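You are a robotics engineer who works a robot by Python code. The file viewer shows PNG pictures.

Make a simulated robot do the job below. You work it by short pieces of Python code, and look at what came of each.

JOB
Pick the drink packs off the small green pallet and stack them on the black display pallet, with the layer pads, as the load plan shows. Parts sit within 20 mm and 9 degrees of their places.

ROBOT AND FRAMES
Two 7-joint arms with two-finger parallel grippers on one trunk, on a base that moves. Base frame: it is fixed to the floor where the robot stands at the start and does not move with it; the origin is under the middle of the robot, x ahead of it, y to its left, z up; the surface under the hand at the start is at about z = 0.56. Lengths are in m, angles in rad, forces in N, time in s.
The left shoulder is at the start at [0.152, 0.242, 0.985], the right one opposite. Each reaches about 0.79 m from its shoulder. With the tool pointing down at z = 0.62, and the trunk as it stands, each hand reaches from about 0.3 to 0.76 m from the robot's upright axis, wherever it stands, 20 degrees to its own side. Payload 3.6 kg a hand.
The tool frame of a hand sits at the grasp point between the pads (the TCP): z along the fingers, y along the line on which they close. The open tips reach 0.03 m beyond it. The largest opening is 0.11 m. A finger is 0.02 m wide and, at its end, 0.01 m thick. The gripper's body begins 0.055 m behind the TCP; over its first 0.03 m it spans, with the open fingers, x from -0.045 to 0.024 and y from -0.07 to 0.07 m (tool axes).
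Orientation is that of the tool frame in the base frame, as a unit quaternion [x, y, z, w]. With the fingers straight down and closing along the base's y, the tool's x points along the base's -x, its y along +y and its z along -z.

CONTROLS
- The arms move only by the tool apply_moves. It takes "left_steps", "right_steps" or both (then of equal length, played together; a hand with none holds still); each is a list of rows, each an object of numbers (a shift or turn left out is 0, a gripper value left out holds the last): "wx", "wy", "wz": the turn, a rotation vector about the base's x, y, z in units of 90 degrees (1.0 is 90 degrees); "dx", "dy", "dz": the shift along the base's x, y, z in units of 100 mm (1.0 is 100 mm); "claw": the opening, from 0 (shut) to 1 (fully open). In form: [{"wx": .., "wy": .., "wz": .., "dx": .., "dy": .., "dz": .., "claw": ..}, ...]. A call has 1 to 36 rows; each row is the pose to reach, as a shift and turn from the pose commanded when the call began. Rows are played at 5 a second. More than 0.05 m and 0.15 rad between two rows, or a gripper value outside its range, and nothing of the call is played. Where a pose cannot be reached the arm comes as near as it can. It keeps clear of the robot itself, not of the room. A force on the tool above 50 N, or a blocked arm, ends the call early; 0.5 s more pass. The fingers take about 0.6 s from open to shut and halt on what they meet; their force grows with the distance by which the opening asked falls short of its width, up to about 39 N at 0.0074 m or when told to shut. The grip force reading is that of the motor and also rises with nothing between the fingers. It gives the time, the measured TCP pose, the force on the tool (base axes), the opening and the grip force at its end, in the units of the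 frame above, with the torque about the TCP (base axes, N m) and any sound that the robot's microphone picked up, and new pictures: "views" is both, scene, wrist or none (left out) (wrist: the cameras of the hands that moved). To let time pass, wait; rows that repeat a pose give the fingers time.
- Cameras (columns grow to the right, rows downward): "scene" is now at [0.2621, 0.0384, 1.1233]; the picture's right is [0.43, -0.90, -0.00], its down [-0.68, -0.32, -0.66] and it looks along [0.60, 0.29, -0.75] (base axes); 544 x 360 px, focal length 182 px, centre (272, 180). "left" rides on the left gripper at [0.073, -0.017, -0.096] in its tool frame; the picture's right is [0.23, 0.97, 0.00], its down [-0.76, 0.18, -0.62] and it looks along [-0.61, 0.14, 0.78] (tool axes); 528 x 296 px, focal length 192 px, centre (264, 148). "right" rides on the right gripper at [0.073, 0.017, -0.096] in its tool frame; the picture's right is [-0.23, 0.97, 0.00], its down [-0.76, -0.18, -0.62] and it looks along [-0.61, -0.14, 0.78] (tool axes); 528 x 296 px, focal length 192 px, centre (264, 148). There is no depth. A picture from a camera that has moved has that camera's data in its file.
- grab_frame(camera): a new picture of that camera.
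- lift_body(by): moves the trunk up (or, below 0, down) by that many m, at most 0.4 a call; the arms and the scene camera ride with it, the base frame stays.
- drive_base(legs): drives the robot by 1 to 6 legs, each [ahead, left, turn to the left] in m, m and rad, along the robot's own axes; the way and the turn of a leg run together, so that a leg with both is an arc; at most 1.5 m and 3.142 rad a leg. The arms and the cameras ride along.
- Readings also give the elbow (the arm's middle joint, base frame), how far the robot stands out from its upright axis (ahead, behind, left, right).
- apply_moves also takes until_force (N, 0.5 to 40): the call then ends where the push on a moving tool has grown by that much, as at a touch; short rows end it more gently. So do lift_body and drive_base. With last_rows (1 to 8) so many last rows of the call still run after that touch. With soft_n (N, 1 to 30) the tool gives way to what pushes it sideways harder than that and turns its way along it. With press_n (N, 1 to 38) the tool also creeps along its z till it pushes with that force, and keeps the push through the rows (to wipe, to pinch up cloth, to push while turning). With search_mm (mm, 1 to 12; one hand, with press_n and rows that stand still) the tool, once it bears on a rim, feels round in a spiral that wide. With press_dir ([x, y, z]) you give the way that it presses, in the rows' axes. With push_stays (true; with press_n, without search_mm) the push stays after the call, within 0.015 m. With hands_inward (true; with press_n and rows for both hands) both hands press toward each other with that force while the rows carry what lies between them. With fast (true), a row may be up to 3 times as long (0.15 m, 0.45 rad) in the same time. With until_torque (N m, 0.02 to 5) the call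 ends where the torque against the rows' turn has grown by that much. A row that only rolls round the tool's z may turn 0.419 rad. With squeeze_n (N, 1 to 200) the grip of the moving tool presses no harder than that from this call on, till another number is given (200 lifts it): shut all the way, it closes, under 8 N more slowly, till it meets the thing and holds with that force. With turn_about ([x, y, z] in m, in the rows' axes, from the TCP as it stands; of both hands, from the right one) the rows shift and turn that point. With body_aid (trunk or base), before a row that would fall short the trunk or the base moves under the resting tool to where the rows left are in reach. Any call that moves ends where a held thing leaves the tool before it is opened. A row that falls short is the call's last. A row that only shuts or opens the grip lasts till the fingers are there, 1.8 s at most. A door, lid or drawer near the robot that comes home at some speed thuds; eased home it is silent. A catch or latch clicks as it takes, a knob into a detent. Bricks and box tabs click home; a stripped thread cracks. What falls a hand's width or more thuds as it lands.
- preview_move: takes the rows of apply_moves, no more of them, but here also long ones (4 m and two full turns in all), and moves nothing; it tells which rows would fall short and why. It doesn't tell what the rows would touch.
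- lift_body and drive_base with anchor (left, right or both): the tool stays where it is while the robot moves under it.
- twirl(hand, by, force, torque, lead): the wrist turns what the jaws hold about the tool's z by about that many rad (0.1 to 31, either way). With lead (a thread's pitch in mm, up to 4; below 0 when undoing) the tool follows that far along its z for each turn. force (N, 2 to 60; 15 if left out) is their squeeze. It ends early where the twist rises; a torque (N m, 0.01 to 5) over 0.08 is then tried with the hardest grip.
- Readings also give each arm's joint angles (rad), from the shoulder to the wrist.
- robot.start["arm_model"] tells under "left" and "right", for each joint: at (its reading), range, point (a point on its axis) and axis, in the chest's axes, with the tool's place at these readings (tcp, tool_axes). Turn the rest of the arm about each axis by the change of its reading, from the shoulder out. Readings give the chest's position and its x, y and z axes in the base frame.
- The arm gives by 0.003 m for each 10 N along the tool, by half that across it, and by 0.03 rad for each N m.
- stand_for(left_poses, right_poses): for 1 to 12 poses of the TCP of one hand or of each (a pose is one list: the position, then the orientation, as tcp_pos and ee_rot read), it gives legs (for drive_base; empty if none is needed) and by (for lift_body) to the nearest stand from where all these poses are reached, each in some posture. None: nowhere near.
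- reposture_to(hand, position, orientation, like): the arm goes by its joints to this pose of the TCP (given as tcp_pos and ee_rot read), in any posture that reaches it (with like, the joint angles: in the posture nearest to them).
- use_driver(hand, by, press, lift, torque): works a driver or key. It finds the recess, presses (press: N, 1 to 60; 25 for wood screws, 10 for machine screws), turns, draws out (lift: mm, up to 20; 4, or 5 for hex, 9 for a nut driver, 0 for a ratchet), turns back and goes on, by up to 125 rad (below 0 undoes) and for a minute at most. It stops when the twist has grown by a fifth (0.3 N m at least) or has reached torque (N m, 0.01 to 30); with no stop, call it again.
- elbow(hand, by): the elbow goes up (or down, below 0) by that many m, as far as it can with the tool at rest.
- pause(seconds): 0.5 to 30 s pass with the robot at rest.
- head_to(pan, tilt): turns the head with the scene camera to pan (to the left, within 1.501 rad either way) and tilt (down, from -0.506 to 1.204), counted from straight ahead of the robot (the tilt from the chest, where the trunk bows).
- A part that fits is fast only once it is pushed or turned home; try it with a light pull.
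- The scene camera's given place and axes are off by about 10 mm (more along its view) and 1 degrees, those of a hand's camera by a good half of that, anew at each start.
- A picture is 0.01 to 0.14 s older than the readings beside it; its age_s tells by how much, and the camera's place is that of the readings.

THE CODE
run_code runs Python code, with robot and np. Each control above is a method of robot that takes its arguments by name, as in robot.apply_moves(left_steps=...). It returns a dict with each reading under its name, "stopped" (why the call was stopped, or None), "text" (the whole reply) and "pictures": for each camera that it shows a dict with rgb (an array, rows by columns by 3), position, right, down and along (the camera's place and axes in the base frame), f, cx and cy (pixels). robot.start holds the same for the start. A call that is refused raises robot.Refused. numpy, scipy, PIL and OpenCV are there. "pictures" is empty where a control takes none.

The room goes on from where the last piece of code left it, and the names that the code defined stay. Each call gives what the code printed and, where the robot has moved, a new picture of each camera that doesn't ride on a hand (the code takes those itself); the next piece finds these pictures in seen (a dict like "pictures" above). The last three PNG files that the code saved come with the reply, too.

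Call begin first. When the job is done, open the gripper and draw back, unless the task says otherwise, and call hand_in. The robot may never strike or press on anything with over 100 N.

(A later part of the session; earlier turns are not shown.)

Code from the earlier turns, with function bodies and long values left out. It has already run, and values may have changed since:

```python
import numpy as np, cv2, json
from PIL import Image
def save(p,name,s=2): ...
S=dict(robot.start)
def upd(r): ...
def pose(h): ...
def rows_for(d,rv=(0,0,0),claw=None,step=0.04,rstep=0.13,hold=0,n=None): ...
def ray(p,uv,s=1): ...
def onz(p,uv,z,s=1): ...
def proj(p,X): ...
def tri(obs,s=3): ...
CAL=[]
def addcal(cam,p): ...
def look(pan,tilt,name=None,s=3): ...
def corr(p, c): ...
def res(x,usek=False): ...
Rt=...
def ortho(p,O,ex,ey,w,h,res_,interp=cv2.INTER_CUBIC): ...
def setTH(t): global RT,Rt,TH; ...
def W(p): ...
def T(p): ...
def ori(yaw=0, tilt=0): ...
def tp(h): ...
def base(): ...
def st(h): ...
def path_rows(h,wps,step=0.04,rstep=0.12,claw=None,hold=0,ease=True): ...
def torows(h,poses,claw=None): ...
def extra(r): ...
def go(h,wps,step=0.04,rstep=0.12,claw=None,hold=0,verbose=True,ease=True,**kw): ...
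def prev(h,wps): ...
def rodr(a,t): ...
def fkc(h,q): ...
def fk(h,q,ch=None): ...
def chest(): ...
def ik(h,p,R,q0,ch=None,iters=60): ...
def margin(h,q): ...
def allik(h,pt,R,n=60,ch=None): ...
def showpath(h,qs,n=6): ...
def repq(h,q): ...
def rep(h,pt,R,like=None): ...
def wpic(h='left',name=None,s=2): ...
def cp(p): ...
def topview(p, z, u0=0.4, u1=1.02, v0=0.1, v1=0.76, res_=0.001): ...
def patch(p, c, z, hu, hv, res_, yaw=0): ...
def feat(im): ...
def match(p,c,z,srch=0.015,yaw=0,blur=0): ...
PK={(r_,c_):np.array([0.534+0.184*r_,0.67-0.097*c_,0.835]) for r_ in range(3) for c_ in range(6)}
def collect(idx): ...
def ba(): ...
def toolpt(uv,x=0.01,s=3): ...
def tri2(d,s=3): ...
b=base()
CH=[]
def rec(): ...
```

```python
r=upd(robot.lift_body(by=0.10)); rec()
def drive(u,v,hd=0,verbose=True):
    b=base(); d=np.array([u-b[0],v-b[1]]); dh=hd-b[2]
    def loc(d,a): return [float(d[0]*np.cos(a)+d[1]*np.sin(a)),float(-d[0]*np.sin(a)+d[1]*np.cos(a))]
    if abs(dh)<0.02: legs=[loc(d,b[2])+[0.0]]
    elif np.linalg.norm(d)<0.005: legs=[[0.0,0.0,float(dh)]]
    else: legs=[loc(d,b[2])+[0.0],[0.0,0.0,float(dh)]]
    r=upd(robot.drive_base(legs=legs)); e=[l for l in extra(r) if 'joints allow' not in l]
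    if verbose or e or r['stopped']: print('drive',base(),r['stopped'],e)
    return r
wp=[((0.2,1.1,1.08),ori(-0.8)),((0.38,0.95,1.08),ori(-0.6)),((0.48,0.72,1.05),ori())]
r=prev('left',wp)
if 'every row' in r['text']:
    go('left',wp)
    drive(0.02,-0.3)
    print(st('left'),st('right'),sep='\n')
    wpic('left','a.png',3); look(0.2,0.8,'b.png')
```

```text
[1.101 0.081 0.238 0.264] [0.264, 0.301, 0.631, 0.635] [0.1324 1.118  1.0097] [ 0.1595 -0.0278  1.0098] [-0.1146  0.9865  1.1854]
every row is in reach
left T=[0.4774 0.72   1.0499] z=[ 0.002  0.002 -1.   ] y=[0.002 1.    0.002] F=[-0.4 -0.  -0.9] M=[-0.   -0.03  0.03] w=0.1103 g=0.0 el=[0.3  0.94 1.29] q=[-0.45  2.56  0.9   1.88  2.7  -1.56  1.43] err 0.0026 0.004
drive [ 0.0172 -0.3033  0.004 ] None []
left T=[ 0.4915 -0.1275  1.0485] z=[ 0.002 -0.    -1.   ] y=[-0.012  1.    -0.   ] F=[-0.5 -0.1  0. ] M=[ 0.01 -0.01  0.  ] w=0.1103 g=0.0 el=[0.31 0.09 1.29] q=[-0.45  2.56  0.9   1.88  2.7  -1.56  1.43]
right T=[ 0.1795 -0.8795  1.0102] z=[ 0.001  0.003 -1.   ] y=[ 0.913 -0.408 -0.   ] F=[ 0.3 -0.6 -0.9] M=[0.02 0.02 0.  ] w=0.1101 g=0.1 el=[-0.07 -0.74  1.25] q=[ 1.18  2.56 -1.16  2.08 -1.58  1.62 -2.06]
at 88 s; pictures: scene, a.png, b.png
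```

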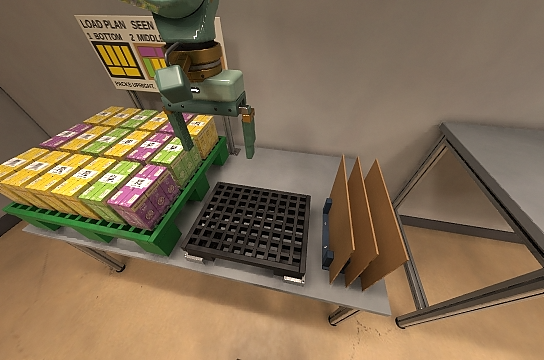

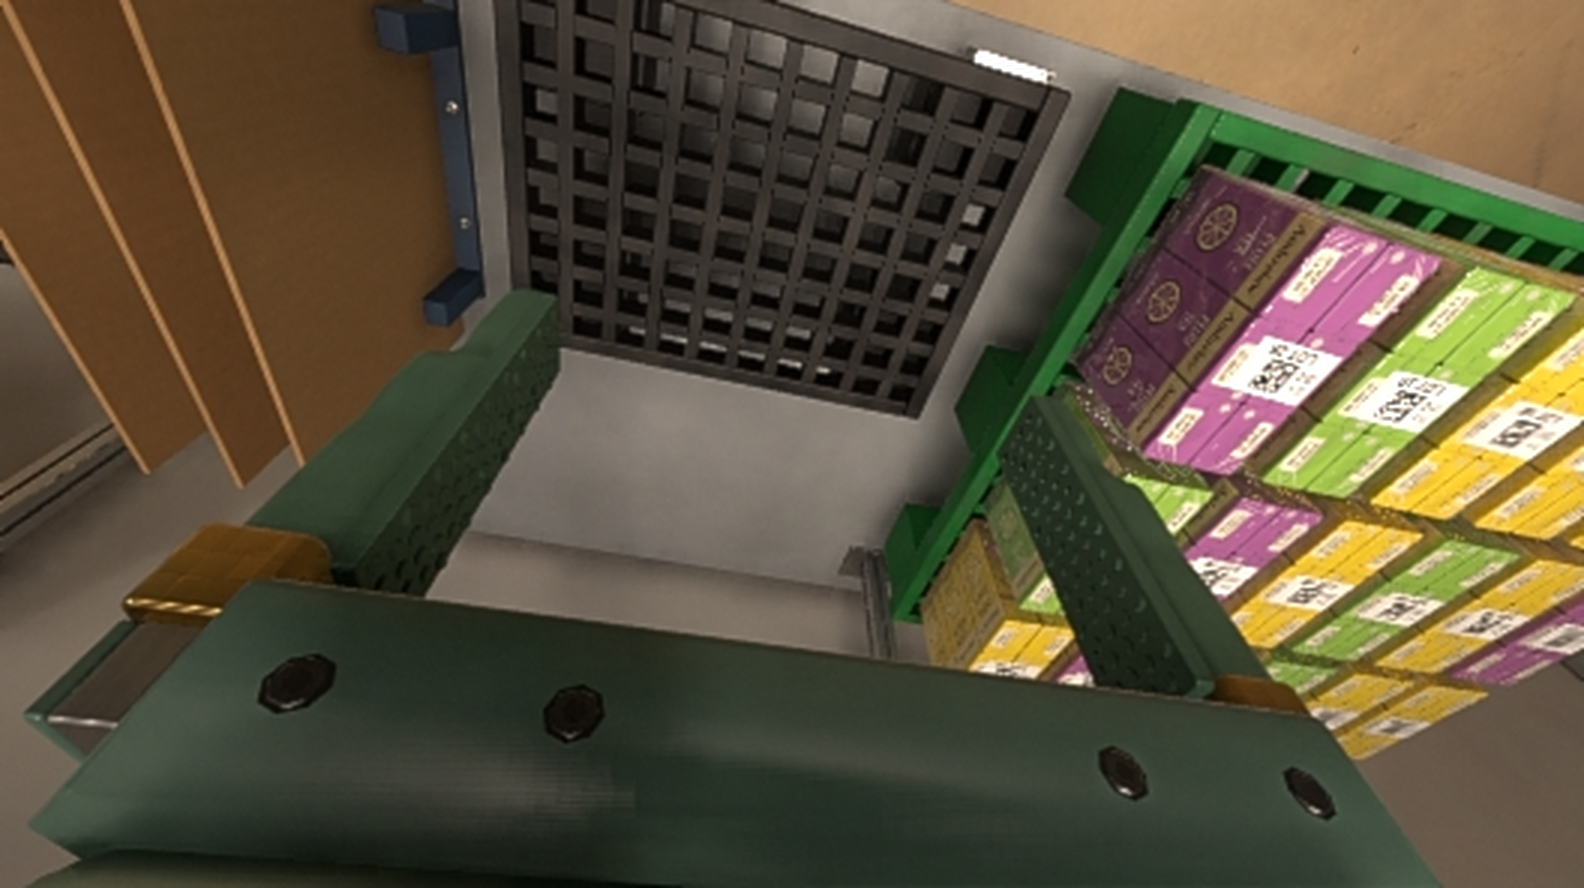

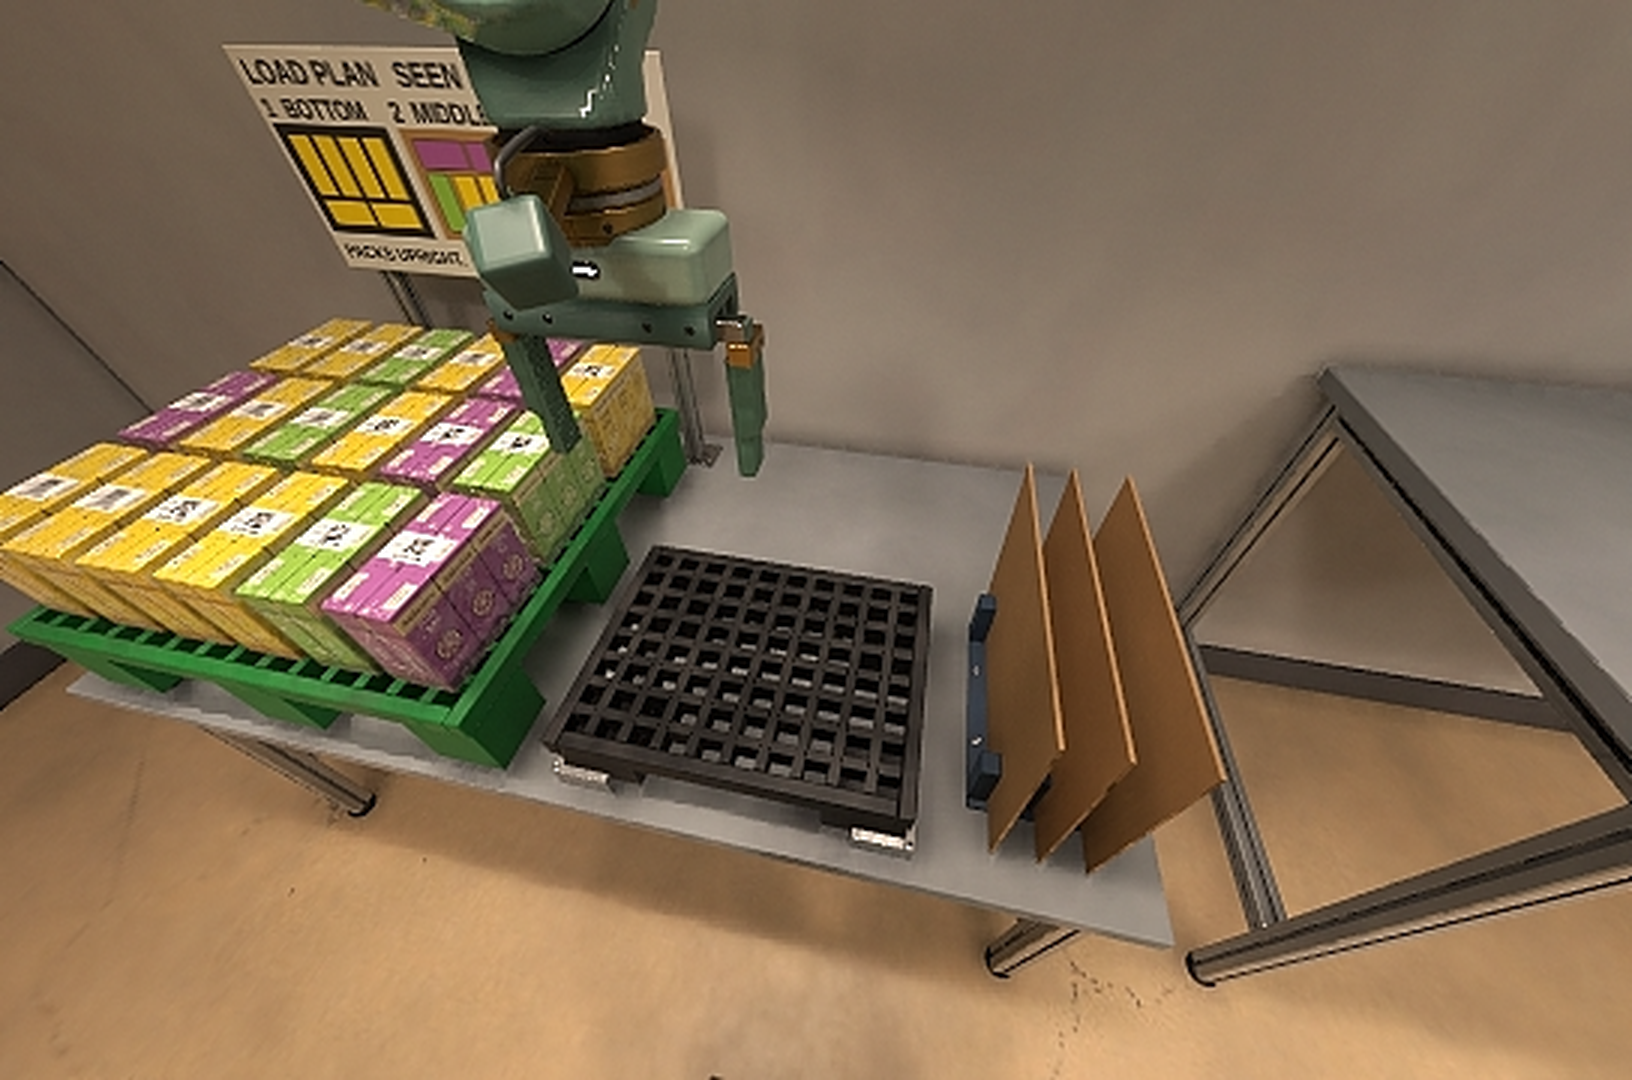

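```python
q0=np.array(S['left_joint angles'])
q,ok=ik('left',W((0.42,0.0,1.15)),ori(),[1.9,0.6,-1.6,1.9,2.3,-1.9,1.75]); print(q,ok); qB=q
showpath('left',[q0,qB],10)
ims=[topview(CAL[i],0.66,0.38,0.78,-0.40,0.12,0.001) for i in (len(CAL)-2,len(CAL)-1,5)]
Image.fromarray(np.hstack(ims)).save('a.png')
```

```text
[ 2.9471  0.9802 -2.2091  1.9278  2.8423 -2.2     1.5786] False
[-0.11  2.4   0.59  1.89  2.71 -1.63  1.45] tcp [ 0.49 -0.01  1.1 ] z [ 0.11  0.05 -0.99] el [0.23 0.14 1.32] wr [ 0.47 -0.02  1.29]
[ 0.23  2.24  0.28  1.89  2.72 -1.69  1.46] tcp [0.46 0.08 1.13] z [ 0.18  0.   -0.98] el [0.15 0.18 1.3 ] wr [0.42 0.08 1.32]
[ 0.57  2.09 -0.03  1.9   2.74 -1.75  1.48] tcp [0.42 0.14 1.12] z [ 0.22 -0.12 -0.97] el [0.1  0.21 1.25] wr [0.38 0.16 1.3 ]
[ 0.91  1.93 -0.34  1.9   2.75 -1.82  1.49] tcp [0.4  0.15 1.09] z [ 0.24 -0.27 -0.93] el [0.08 0.24 1.19] wr [0.36 0.21 1.27]
[ 1.25  1.77 -0.65  1.91  2.77 -1.88  1.5 ] tcp [0.41 0.14 1.07] z [ 0.22 -0.42 -0.88] el [0.1  0.25 1.14] wr [0.37 0.22 1.23]
[ 1.59  1.61 -0.96  1.91  2.78 -1.94  1.52] tcp [0.43 0.1  1.05] z [ 0.15 -0.49 -0.86] el [0.14 0.25 1.11] wr [0.4  0.19 1.22]
[ 1.93  1.45 -1.28  1.91  2.8  -2.01  1.53] tcp [0.44 0.06 1.06] z [ 0.06 -0.47 -0.88] el [0.18 0.25 1.11] wr [0.43 0.15 1.22]
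[ 2.27  1.3  -1.59  1.92  2.81 -2.07  1.55] tcp [0.45 0.02 1.07] z [ 0.02 -0.35 -0.94] el [0.22 0.23 1.15] wr [0.45 0.09 1.25]
[ 2.61  1.14 -1.9   1.92  2.83 -2.14  1.56] tcp [0.45 0.01 1.1 ] z [ 0.03 -0.13 -0.99] el [0.24 0.21 1.2 ] wr [0.45 0.04 1.29]
[ 2.95  0.98 -2.21  1.93  2.84 -2.2   1.58] tcp [0.45 0.03 1.14] z [ 0.08  0.13 -0.99] el [0.22 0.19 1.26] wr [0.43 0.   1.33]
at 88 s; pictures: a.png
```

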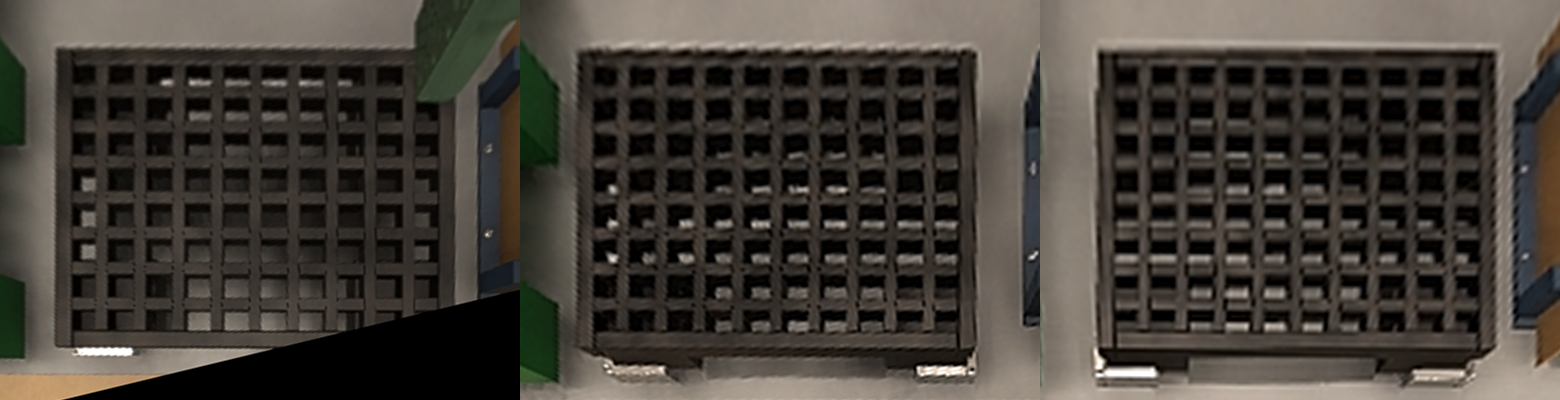

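```python
QL=np.array([1.9,0.5,-1.6,1.7,2.2,-1.9,1.75])
q,ok=ik('left',W((0.52,-0.08,1.05)),ori(),QL); print(q,ok)
showpath('left',[q0,q],6)
rep('left',(0.52,-0.08,1.05),ori(),like=q)
```

```text
[ 2.186   0.7965 -1.6113  1.7777  2.632  -2.1617  1.7532] True
[-0.01  2.27  0.48  1.87  2.68 -1.66  1.48] tcp [0.49 0.04 1.11] z [ 0.14 -0.   -0.99] el [0.2  0.17 1.29] wr [0.46 0.04 1.3 ]
[ 0.43  1.97  0.06  1.85  2.67 -1.76  1.54] tcp [0.44 0.14 1.09] z [ 0.2  -0.16 -0.97] el [0.13 0.23 1.22] wr [0.41 0.17 1.27]
[ 0.87  1.68 -0.35  1.83  2.66 -1.86  1.59] tcp [0.44 0.14 1.03] z [ 0.18 -0.38 -0.91] el [0.13 0.25 1.13] wr [0.41 0.22 1.21]
[ 1.31  1.38 -0.77  1.81  2.65 -1.96  1.65] tcp [0.48 0.07 1.  ] z [ 0.06 -0.5  -0.86] el [0.2  0.24 1.08] wr [0.46 0.17 1.17]
[ 1.75  1.09 -1.19  1.8   2.64 -2.06  1.7 ] tcp [ 0.51 -0.02  1.01] z [-0.06 -0.38 -0.93] el [0.29 0.2  1.1 ] wr [0.52 0.05 1.19]
[ 2.19  0.8  -1.61  1.78  2.63 -2.16  1.75] tcp [ 0.52 -0.08  1.05] z [-0. -0. -1.] el [0.34 0.14 1.18] wr [ 0.52 -0.08  1.24]
[] None left T=[ 0.5181 -0.08    1.0494] z=[ 0.002 -0.002 -1.   ] y=[ 0.     1.    -0.002] F=[-0.1 -0.3  0.3] M=[0.04 0.02 0.  ] w=0.1103 g=0.1 el=[0.34 0.14 1.18] q=[ 2.22  0.8  -1.63  1.78  2.64 -2.15  1.75]
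at 92 s; pictures: scene
```

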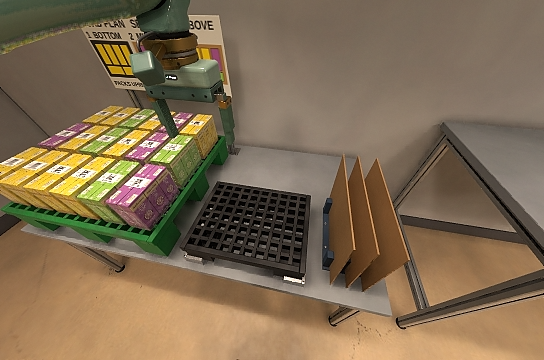

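```python
ii=[]
for pt,R in [((0.50,-0.05,0.90),ori(0.2,0)),((0.50,-0.22,0.95),ori(-0.2,0)),((0.58,-0.05,0.95),ori(-1.57,0))]:
    r=robot.preview_move(left_steps=torows('left',[(W(pt),R)]))
    if 'every row' in r['text']:
        go('left',(pt,R),hold=2); wpic('left'); ii.append(len(CAL)-1)
    else: print(r['text'])
ims=[topview(CAL[i],0.66,0.38,0.78,-0.40,0.12,0.001) for i in ii]
Image.fromarray(np.hstack(ims)).save('a.png')
```

```text
left T=[ 0.5026 -0.0512  0.901 ] z=[-0.004  0.002 -1.   ] y=[-0.196  0.981  0.003] F=[-0.2 -0.2  0.5] M=[-0.   -0.03 -0.04] w=0.1103 g=0.0 el=[0.33 0.18 1.1 ] q=[ 1.9   0.95 -1.67  1.98  2.19 -1.85  1.8 ] err 0.0031 0.005
left T=[ 0.4977 -0.2176  0.9493] z=[ 0.004  0.005 -1.   ] y=[0.195 0.981 0.006] F=[0.4 0.3 1.3] M=[ 0.01  0.01 -0.03] w=0.1103 g=0.0 el=[0.41 0.06 1.14] q=[ 1.99  0.48 -1.63  1.85  2.33 -1.88  1.77] err 0.0034 0.008
left T=[ 0.5822 -0.0516  0.9511] z=[-0.009  0.003 -1.   ] y=[ 1.    -0.002 -0.009] F=[-0.5 -0.  -1.2] M=[ 0.03 -0.06  0.  ] w=0.1103 g=0.1 el=[0.37 0.13 1.08] q=[ 1.69  0.74 -1.25  1.58  2.33 -2.3   0.08] err 0.0029 0.010
at 99 s; pictures: scene, a.png
```

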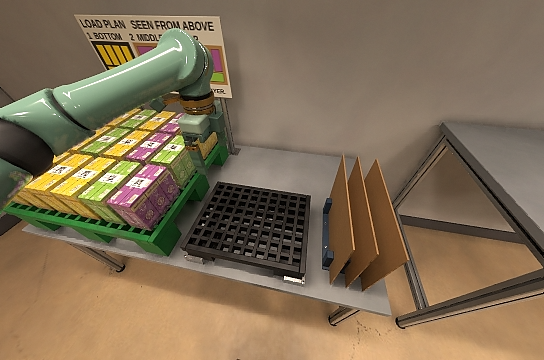

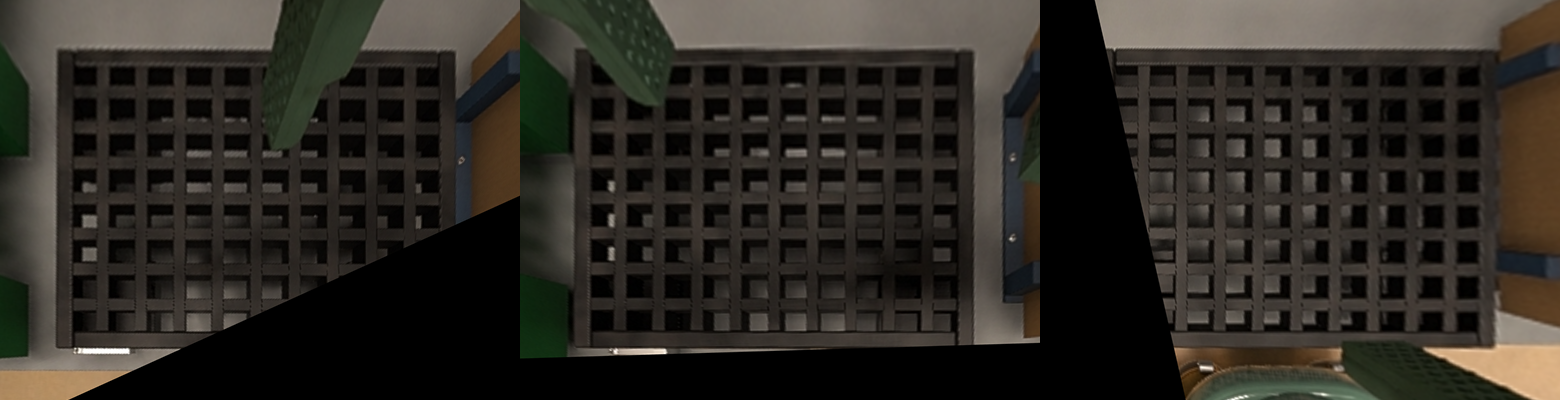

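```python
CEN=np.array([0.5817,-0.136]); YAW=-0.0025
def claw(w,h='left',n=1,**kw):
    r=upd(robot.apply_moves(**{h+'_steps':[{'claw':float(np.clip(w/0.11,0,1))}]*n},**kw)); e=[l for l in extra(r) if 'joints allow' not in l]
    if e or r['stopped']: print(e,r['stopped'])
    return r
def fine(pt,R,h='left',tol=0.0009,n=2):
    for _ in range(n):
        p,Rm=pose(h)
        if np.linalg.norm((T(p)-pt)[:2])<tol and (Rm*R.inv()).magnitude()<0.006: break
        go(h,(pt,R),hold=1,verbose=False)
def hover(k,tilt=0,z=0.915):
    c=PK[k]; R=ori(YAW,tilt)
    go('left',((c[0]-0.01,c[1],z),R),hold=1,claw=0.11/0.11,verbose=False)
    p=wpic('left'); m,sc=match(p,c,c[2],srch=0.012)
    print('hover',k,'label',m,'score %.2f'%sc,'diff',None if m is None else (m-c)[:2])
    return m,sc,p
go('left',((0.53,-0.1,1.03),ori()))
drive(0.02,0.2)
go('left',((PK[0,3][0],PK[0,3][1],1.0),ori()))
m,sc,p=hover((0,3))
claw(0.086)
c=PK[0,3]
go('left',((c[0],c[1],0.872),ori(YAW)),step=0.02,hold=1); fine(np.array([c[0],c[1],0.872]),ori(YAW)); print(st('left'))
wpic('left','a.png',3); look(0.4,0.7,'b.png')
```

```text
left T=[ 0.5307 -0.1006  1.029 ] z=[ 0.001  0.006 -1.   ] y=[-0.004  1.     0.006] F=[-0.5  0.7  0.3] M=[ 0.02 -0.01  0.02] w=0.1103 g=0.0 el=[0.35 0.13 1.18] q=[ 2.18  0.74 -1.68  1.76  2.55 -2.05  1.72] err 0.0013 0.007
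drive [0.0208 0.1883 0.005 ] None []
left T=[0.5291 0.3793 0.9999] z=[ 0.002 -0.002 -1.   ] y=[-0.004  1.    -0.002] F=[-0.4 -0.2 -0.5] M=[-0.   -0.01  0.  ] w=0.1103 g=0.1 el=[0.37 0.62 1.17] q=[ 2.12  0.74 -1.67  1.81  2.47 -1.98  1.72] err 0.0019 0.005
hover (0, 3) label [0.5304 0.3812 0.831 ] score 0.84 diff [0.0003 0.0003]
left T=[0.529  0.3816 0.8751] z=[-0.004 -0.001 -1.   ] y=[ 0.006  1.    -0.001] F=[-0.5 -0.1  0.5] M=[ 0.01 -0.01  0.  ] w=0.0861 g=0.0 el=[0.37 0.62 1.1 ] q=[ 1.83  0.76 -1.7   1.85  2.1  -1.76  1.63] err 0.0034 0.006
left T=[0.5298 0.3813 0.8701] z=[-0.004  0.001 -1.   ] y=[0.006 1.    0.001] F=[-0.1  0.   0.6] M=[-0.02  0.02  0.02] w=0.0861 g=0.0 el=[0.37 0.62 1.09] q=[ 1.82  0.76 -1.7   1.85  2.09 -1.75  1.63]
at 113 s; pictures: scene, a.png, b.png
```

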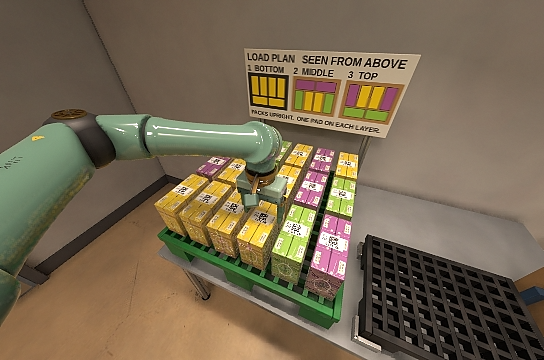

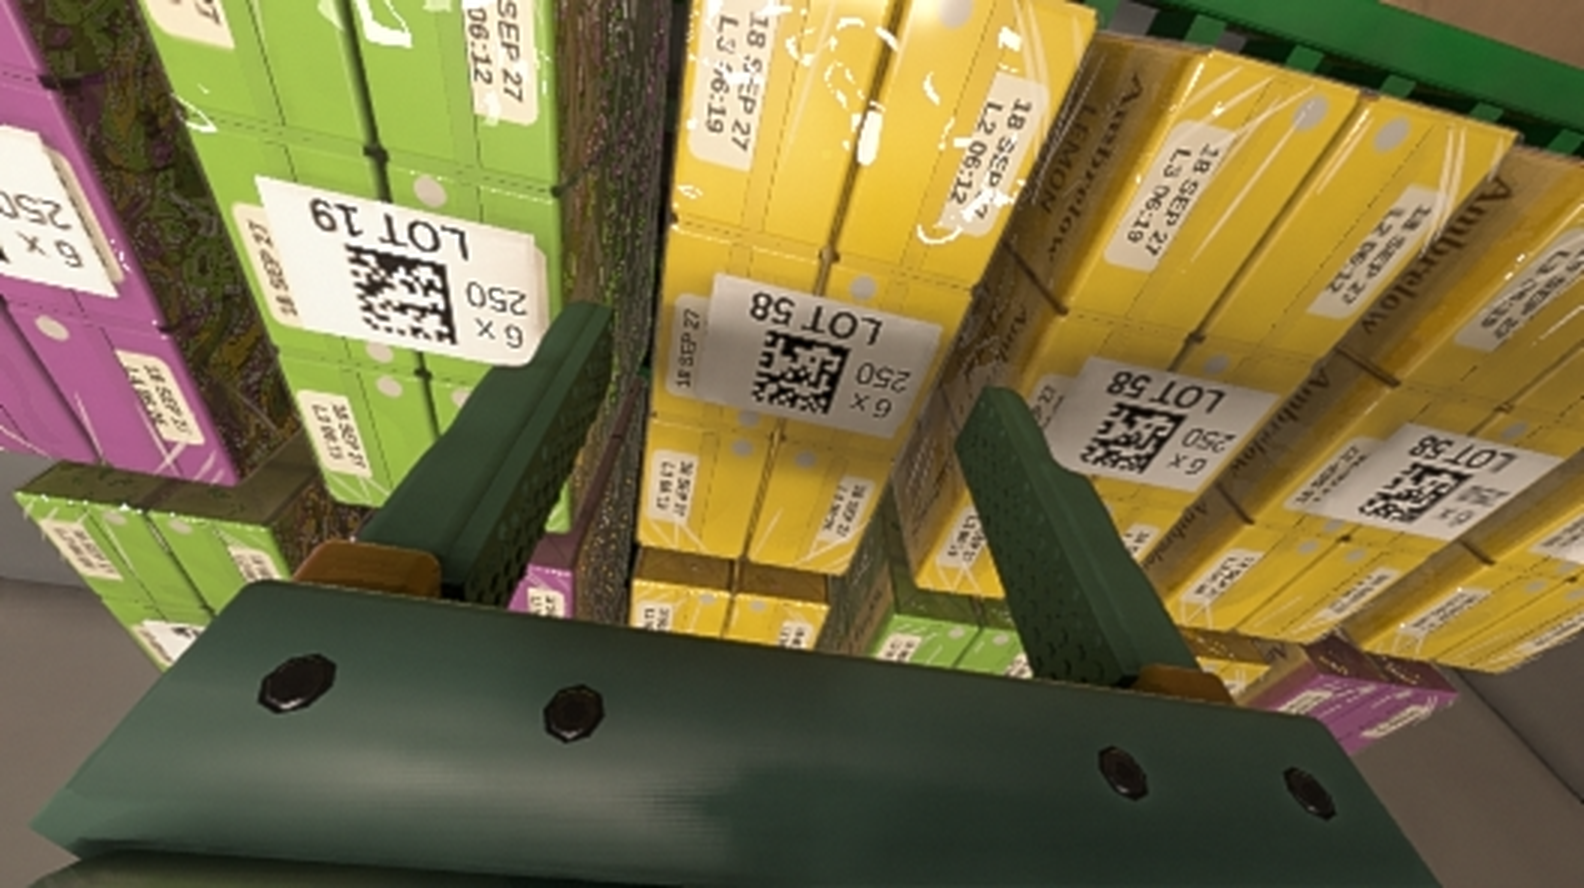

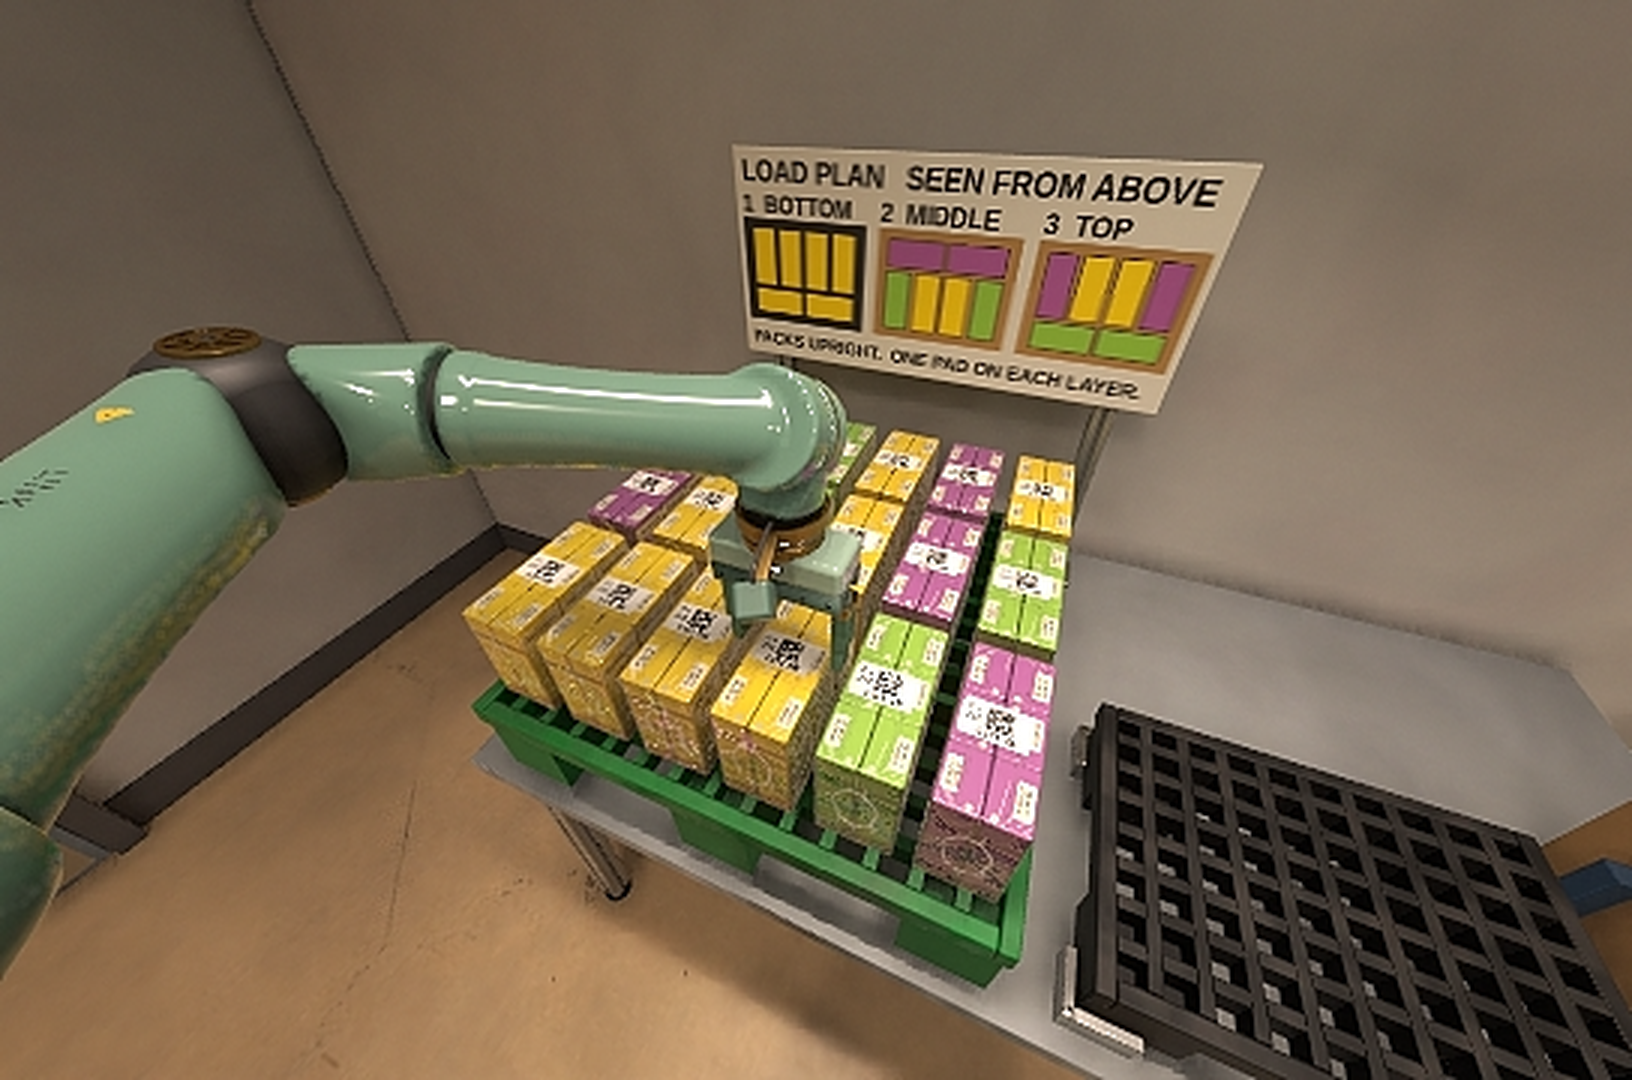

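```python
def rel(d,h='left',step=0.02,hold=0,claw=None,**kw):
    r=upd(robot.apply_moves(**{h+'_steps':rows_for(W(d),step=step,hold=hold,claw=claw)},**kw)); e=[l for l in extra(r) if 'joints allow' not in l]
    if e or r['stopped']: print('   ',e,r['stopped'])
    return r
r=rel((0,0,0.834-tp('left')[2]),step=0.006,until_force=6); print(st('left'))
if not r['stopped']:
    claw(0,n=2); print(st('left'))
    rel((0,0,0.025),step=0.008,hold=3); print(st('left'))
    wpic('left','a.png',2)
```

```text
left T=[0.5308 0.3822 0.8339] z=[-0.004  0.001 -1.   ] y=[0.006 1.    0.001] F=[ 0.4  0.  -0.5] M=[ 0.02 -0.01 -0.02] w=0.0861 g=0.0 el=[0.37 0.62 1.07] q=[ 1.74  0.75 -1.7   1.82  1.99 -1.69  1.6 ]
left T=[0.5305 0.3821 0.8336] z=[-0.004  0.001 -1.   ] y=[0.006 1.    0.001] F=[-0.3  1.   1. ] M=[ 0.02 -0.02  0.01] w=0.0747 g=38.8 el=[0.38 0.62 1.07] q=[ 1.74  0.75 -1.7   1.83  1.99 -1.69  1.6 ]
left T=[0.5303 0.3808 0.8593] z=[-0.006  0.001 -1.   ] y=[0.006 1.    0.001] F=[ -0.1   0.8 -16.5] M=[ 0.   -0.02 -0.04] w=0.0747 g=38.9 el=[0.37 0.62 1.09] q=[ 1.79  0.75 -1.7   1.85  2.06 -1.74  1.62]
at 118 s; pictures: scene, a.png
```

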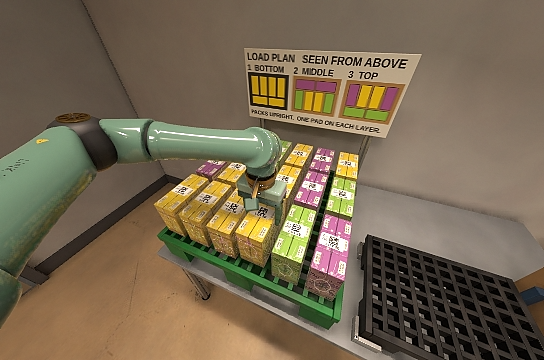

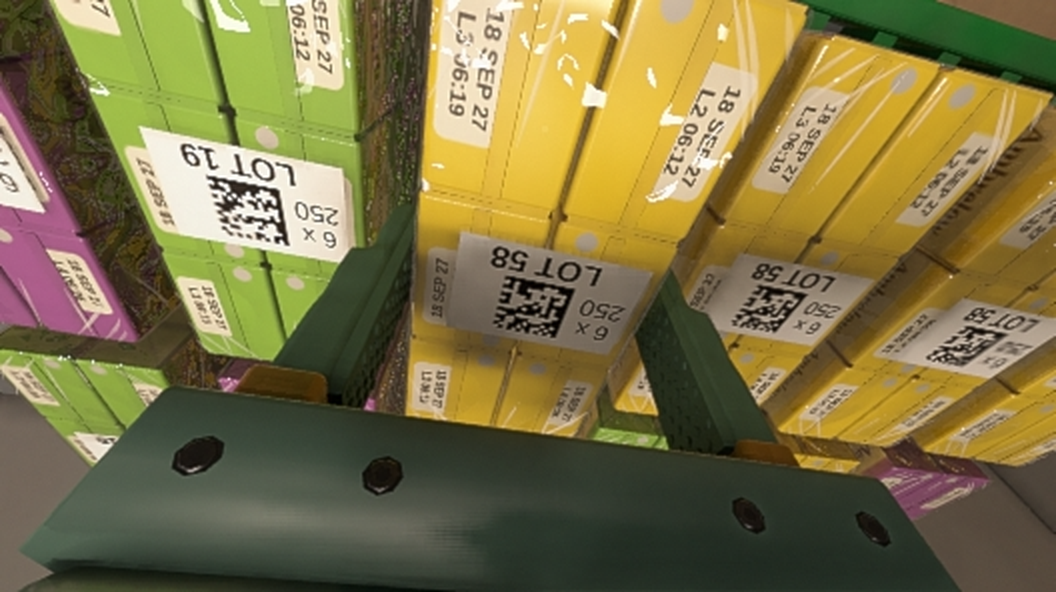

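```python
def slot(du,dv): return np.array([CEN[0]+du-dv*YAW,CEN[1]+dv+du*YAW])
PV=0.0915
def held_label(tilt=0):
    # where the pack's label centre is, against the TCP
    p=wpic('left'); t=tp('left'); Rm=Rt.T@pose('left')[1].as_matrix(); yaw=np.arctan2(-Rm[0,1],Rm[1,1])
    m,sc=match(p,t,t[2]-0.003,srch=0.012,yaw=yaw)
    return (None if m is None else (m-t)[:2].round(4)),round(sc,2)
print(held_label())
go('left',((tp('left')[0],tp('left')[1],1.01),None),step=0.025)
drive(0.05,-0.36); print(st('left'),held_label())
s_=slot(0.045,-1.5*PV)
go('left',((s_[0],s_[1],1.0),ori(YAW)),step=0.03)
go('left',((s_[0],s_[1],0.83),ori(YAW)),step=0.025,hold=1); fine(np.r_[s_,0.83],ori(YAW)); print(s_,st('left'),held_label())
look(0.2,0.8,'b.png')
```

```text
(array([-0.0002,  0.0001]), 0.84)
left T=[0.5303 0.3802 1.0092] z=[-0.006  0.001 -1.   ] y=[0.006 1.    0.001] F=[  0.2   0.2 -16. ] M=[-0.02 -0.02 -0.01] w=0.0747 g=38.9 el=[0.36 0.62 1.18] q=[ 2.15  0.74 -1.69  1.8   2.5  -1.99  1.71] err 0.0010 0.000
drive [ 0.0521 -0.3605  0.002 ] None []
left T=[ 0.5581 -0.1641  1.0087] z=[-0.006  0.001 -1.   ] y=[0.002 1.    0.001] F=[  0.8  -0.1 -16.3] M=[-0.02 -0.02  0.03] w=0.0747 g=38.9 el=[0.39 0.07 1.18] q=[ 2.15  0.73 -1.69  1.8   2.5  -1.99  1.71] (array([0.0018, 0.0021]), 0.83)
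left T=[ 0.6269 -0.2734  0.9999] z=[-0.006  0.001 -1.   ] y=[0.002 1.    0.001] F=[ -0.2   0.2 -15.7] M=[ 0.01 -0.04  0.01] w=0.0747 g=38.9 el=[ 0.45 -0.05  1.18] q=[ 2.08  0.32 -1.68  1.34  2.47 -1.96  1.65] err 0.0006 0.006
left T=[ 0.6232 -0.271   0.8312] z=[ 0.004 -0.003 -1.   ] y=[ 0.002  1.    -0.003] F=[ -0.1  -0.2 -16.3] M=[ 0.   -0.02  0.05] w=0.0747 g=38.9 el=[ 0.46 -0.04  1.07] q=[ 1.75  0.34 -1.72  1.39  2.05 -1.66  1.55] err 0.0041 0.004
[ 0.6264 -0.2734] left T=[ 0.6253 -0.2723  0.8324] z=[-0.002  0.009 -1.   ] y=[0.004 1.    0.009] F=[  0.4   0.3 -16. ] M=[ 0.01 -0.01  0.01] w=0.0747 g=38.7 el=[ 0.46 -0.04  1.07] q=[ 1.75  0.33 -1.73  1.37  2.06 -1.67  1.55] (array([ 0.0003, -0.0001]), 0.89)
at 131 s; pictures: scene, b.png
```

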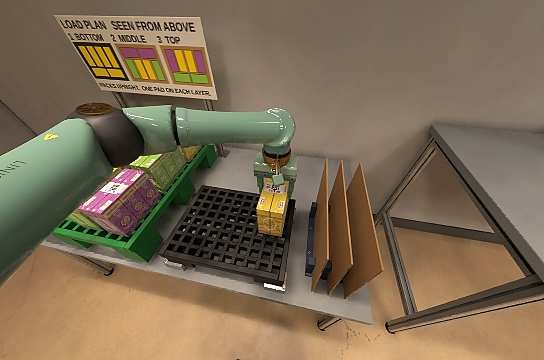

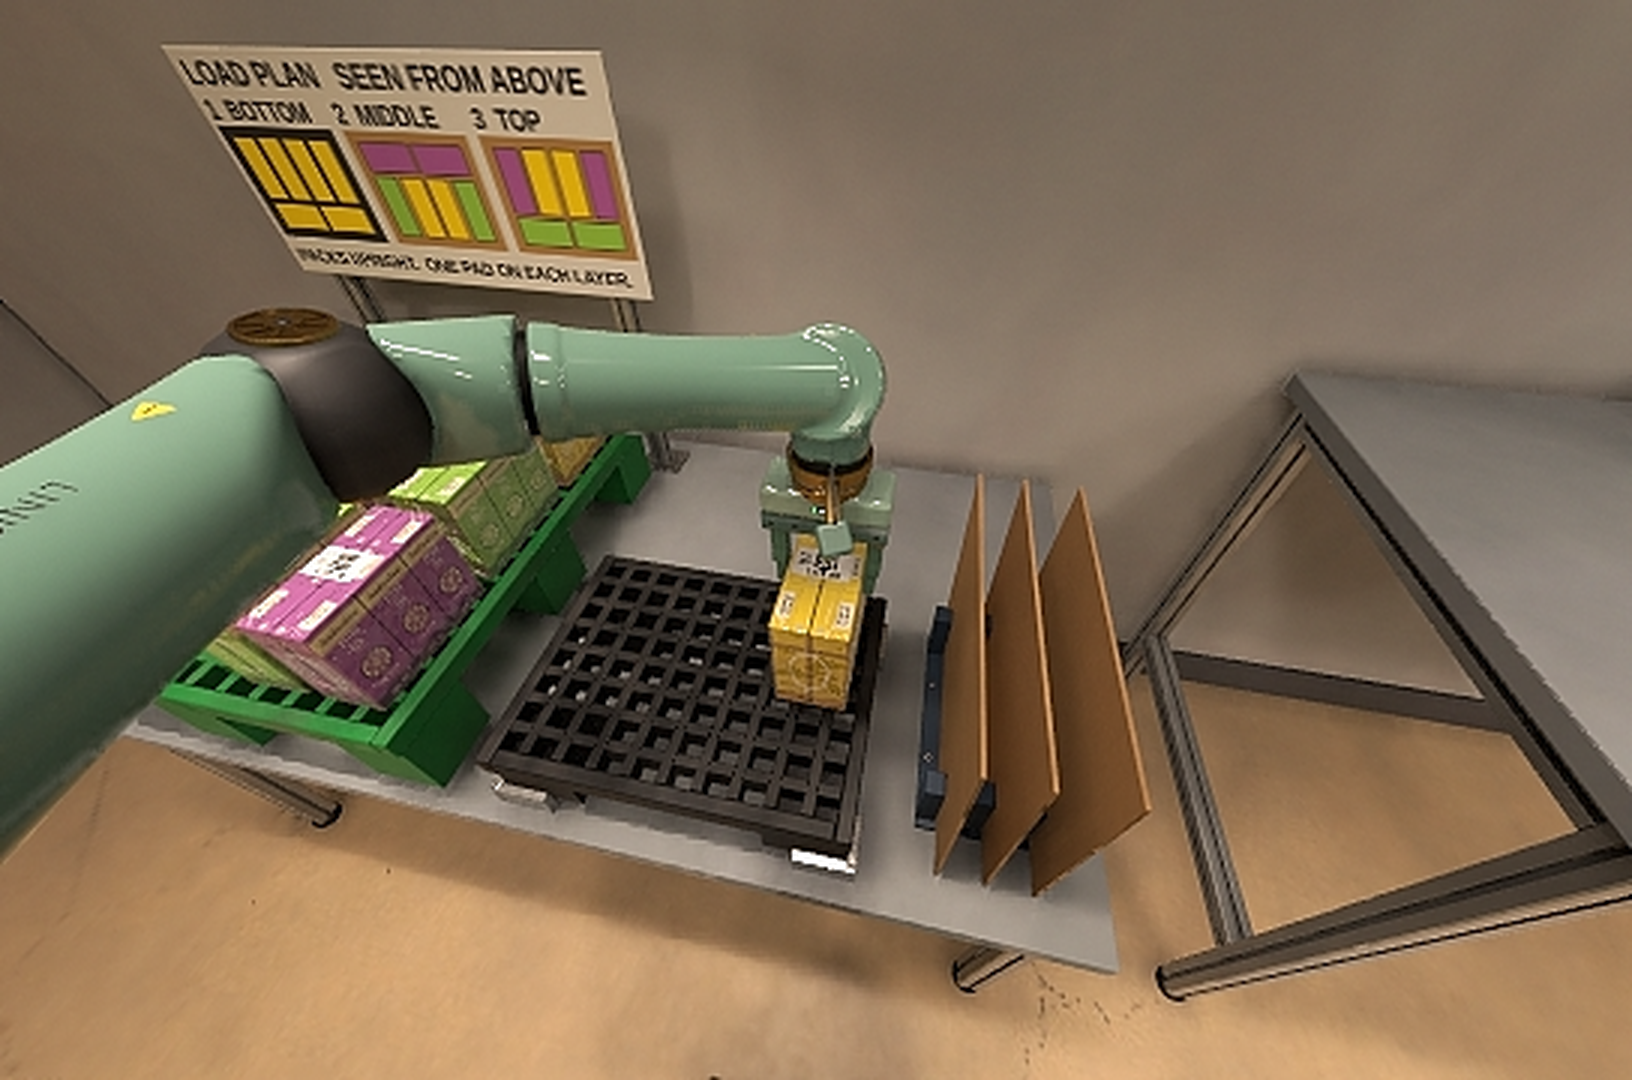

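```python
r=rel((0,0,-0.05),step=0.004,until_force=12); print(st('left'))
```

```text
["stopped in row 13 (left hand): the force on the tool changed by as much as was asked; the commanded pose now lies on the row's line, as far along as the tool got"] stopped in row 13 (left hand): the force on the tool changed by as much as was asked; the commanded pose now lies on the row's line, as far along as the tool got
left T=[ 0.6255 -0.2747  0.7939] z=[-0.004  0.003 -1.   ] y=[0.002 1.    0.003] F=[  0.1   0.5 -10.9] M=[-0.11 -0.    0.  ] w=0.0747 g=38.9 el=[ 0.45 -0.05  1.05] q=[ 1.68  0.3  -1.73  1.32  1.98 -1.61  1.51]
at 134 s; pictures: scene
```

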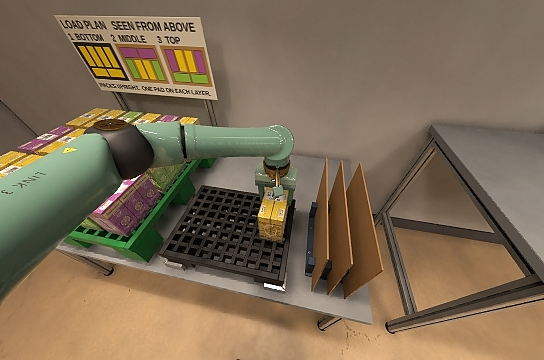

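```python
rel((0,0,-0.0015),hold=1); print(st('left'))
claw(0.0795,n=2); print(st('left'))
rel((0,0,0.04),step=0.01); print(st('left'))
go('left',((s_[0]-0.02,s_[1],0.89),None),claw=1.0,hold=1)
p=wpic('left','a.png'); print(match(p,s_,0.791),s_)
```

```text
left T=[ 0.6251 -0.2742  0.7938] z=[-0.004  0.003 -1.   ] y=[0.002 1.    0.003] F=[ 0.9  0.6 -9.7] M=[-0.09  0.33  0.  ] w=0.0747 g=39.5 el=[ 0.46 -0.05  1.05] q=[ 1.68  0.31 -1.73  1.32  1.98 -1.61  1.51]
left T=[ 0.626  -0.2752  0.7938] z=[-0.004  0.003 -1.   ] y=[0.002 1.    0.003] F=[-0.7  0.2 -0.1] M=[-0.02 -0.02 -0.01] w=0.0801 g=0.1 el=[ 0.46 -0.05  1.05] q=[ 1.67  0.31 -1.73  1.32  1.98 -1.61  1.5 ]
left T=[ 0.6254 -0.2726  0.8325] z=[-0.004  0.003 -1.   ] y=[0.002 1.    0.003] F=[0.3 0.4 1.2] M=[0.02 0.02 0.01] w=0.0801 g=0.1 el=[ 0.46 -0.04  1.07] q=[ 1.75  0.32 -1.72  1.36  2.06 -1.68  1.54]
left T=[ 0.6069 -0.2737  0.89  ] z=[ 0.001  0.004 -1.   ] y=[0.004 1.    0.004] F=[-1.  -0.7  0.2] M=[ 0.01 -0.   -0.02] w=0.1097 g=0.0 el=[ 0.45 -0.03  1.11] q=[ 1.87  0.37 -1.71  1.5   2.18 -1.76  1.66] err 0.0006 0.005
(array([ 0.6266, -0.2738,  0.791 ]), 0.9095495939254761) [ 0.6264 -0.2734]
at 138 s; pictures: scene, a.png
```

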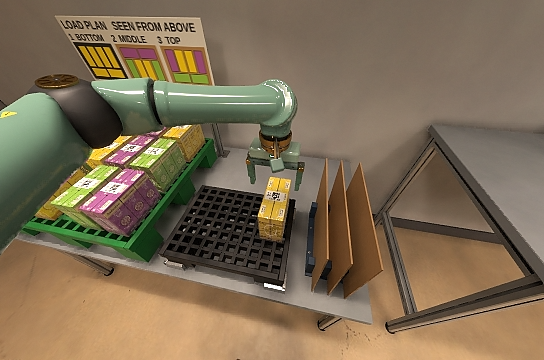

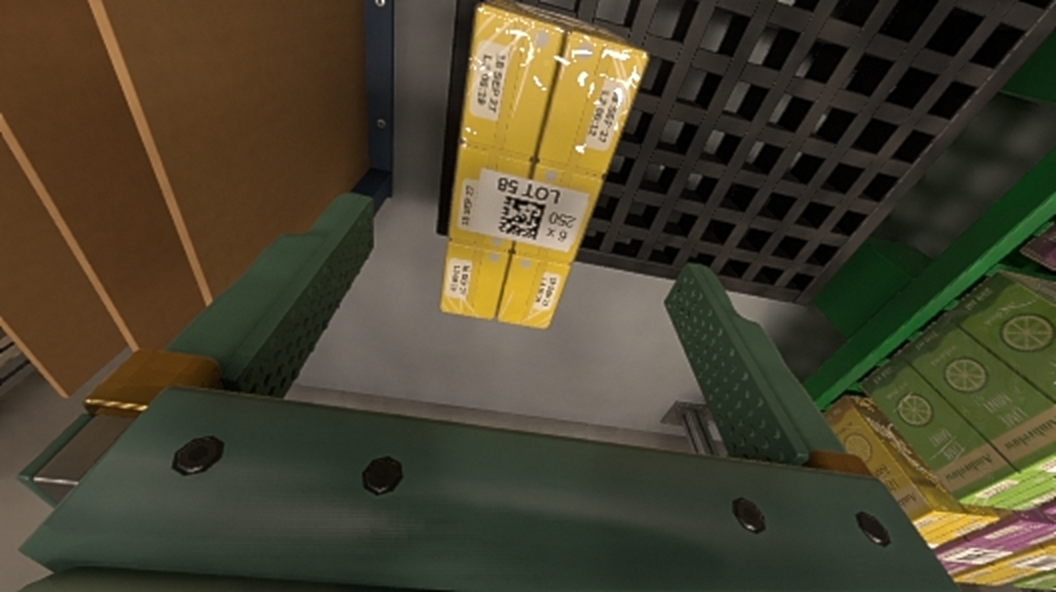

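```python
PLACED={}; PLACED['1a']=np.array([0.6266,-0.2738,0.791])
TAKEN={(0,3)}
def need(c,msg):
    if not c: raise RuntimeError(msg+' | '+st('left'))
def mv(wps,tol=0.008,**kw):
    if isinstance(wps,tuple): wps=[wps]
    p,R=pose('left'); ps=[]
    for pt,R_ in wps:
        p=p if pt is None else W(pt); R=R if R_ is None else R_; ps.append((p,R))
    pr=robot.preview_move(left_steps=torows('left',ps))
    need('every row' in pr['text'],pr['text'])
    r=go('left',wps,verbose=False,**kw)
    need(not r['stopped'] and r['err']<tol and r['rerr']<0.04,'move failed %s %.4f %.3f'%(r['stopped'],r['err'],r['rerr']))
    return r
def fine(pt,R,h='left',tol=0.0012,n=2,g=0.7):
    for _ in range(n):
        p,Rm=pose(h); e=np.array(pt)-T(p); rv=(R*Rm.inv()).as_rotvec()
        if np.linalg.norm(e[:2])<tol and np.linalg.norm(rv)<0.008: break
        e[2]=0
        upd(robot.apply_moves(**{h+'_steps':rows_for(W(e*g),rv*g,hold=1)}))
def pick(k,zc=1.01,stand=None):
    c=PK[k]; R=ori(YAW)
    if stand is None: stand=(min(0.12,c[0]-0.50),c[1]-0.19,0)
    r=drive(*stand,verbose=False); need(not r['stopped'],'drive')
    z=tp('left')[2]
    mv([((c[0]-0.01,c[1],max(0.95,min(z,1.05))),R),((c[0]-0.01,c[1],0.915),R)],claw=0.088/0.11,hold=1)
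    p=wpic('left'); m,sc=match(p,c,c[2],srch=0.012)
    print('pick',k,'score %.2f'%sc,'diff',None if m is None else (m-c)[:2])
    need(m is not None and sc>0.6 and np.linalg.norm((m-c)[:2])<0.004,'label not where expected')
    c=(c+m)/2
    mv(((c[0],c[1],0.872),R),step=0.02,hold=1); fine([c[0],c[1],0.872],R)
    r=rel((0,0,0.834-tp('left')[2]),step=0.006,until_force=6); need(not r['stopped'],'touch on the way down')
    claw(0,n=2); need(0.072<S['left_gripper_width']<0.078,'grip width')
    zg=tp('left')[2]
    rel((0,0,0.025),step=0.008,hold=2); need(-19<S['left_force'][2]<-13.5,'weight')
    TAKEN.add(k)
    t=tp('left'); mv(((t[0],t[1],zc),None),step=0.025)
    print('   held',held_label(),'zg %.4f'%zg,'F',S['left_force'],'w',S['left_gripper_width'])
    return zg
def place(name,s_,ztop,yaw=0,zg=0.834,stand=(0.05,-0.36,0),zc=None):
    R=ori(YAW+yaw); zt=ztop+(zg-0.831)
    if stand is not None:
        r=drive(*stand,verbose=False); need(not r['stopped'],'drive')
    z=tp('left')[2] if zc is None else zc
    need(z>zt+0.15,'too low to carry')
    mv(((s_[0],s_[1],z),R),step=0.03,rstep=0.10,hold=1); fine([s_[0],s_[1],z],R,tol=0.002,n=1)
    need(-19<S['left_force'][2]<-13.5,'weight')
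    mv(((s_[0],s_[1],zt+0.04),R),step=0.02,hold=1); fine([s_[0],s_[1],zt+0.04],R)
    need(-19<S['left_force'][2]<-13.5,'weight')
    hl=held_label()
    r=rel((0,0,zt-0.01-tp('left')[2]),step=0.004,until_force=12) if False else upd(robot.apply_moves(left_steps=rows_for((0,0,zt-0.012-tp('left')[2]),step=0.004),until_force=12))
    zc_=tp('left')[2]
    print('place',name,'held',hl,'contact z %.4f (exp %.4f)'%(zc_,zt),'F',S['left_force'],'at',tp('left')[:2]-s_)
    need(r['stopped'] and abs(zc_-zt)<0.005,'contact height')
    rel((0,0,-0.0015),hold=1)
    claw(0.0795,n=2); need(np.linalg.norm(S['left_force'])<6,'force after opening')
    rel((0,0,0.042),step=0.01)
    back=np.array([np.cos(yaw),np.sin(yaw)])*-0.02
    mv(((s_[0]+back[0],s_[1]+back[1],ztop+0.10),None),claw=0.09/0.11,hold=1)
    p=wpic('left'); m,sc=match(p,s_,ztop,yaw=yaw)
    print('   stands at',m,'score %.2f'%sc,'off',None if m is None else m[:2]-s_)
    PLACED[name]=m
    return p
def up(z=1.0,yaw=None):
    t=tp('left'); mv(((t[0],t[1],z),None if yaw is None else ori(yaw)))
up()
zg=pick((0,2))
p=place('1b',slot(0.045,-0.5*PV),0.791,zg=zg); save(p,'a.png')
```

```text
pick (0, 2) score 0.82 diff [-0.0005  0.0006]
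   held (array([-0.0016,  0.0002]), 0.8) zg 0.8347 F [0.2, 0.6, -15.7] w 0.075
place 1b held (array([-0.0005, -0.0001]), 0.84) contact z 0.7940 (exp 0.7947) F [0.5, 0.6, -14.2] at [0.0009 0.0006]
   stands at [ 0.6263 -0.1815  0.791 ] score 0.87 off [-0.0003  0.0004]
at 171 s; pictures: scene, a.png
```

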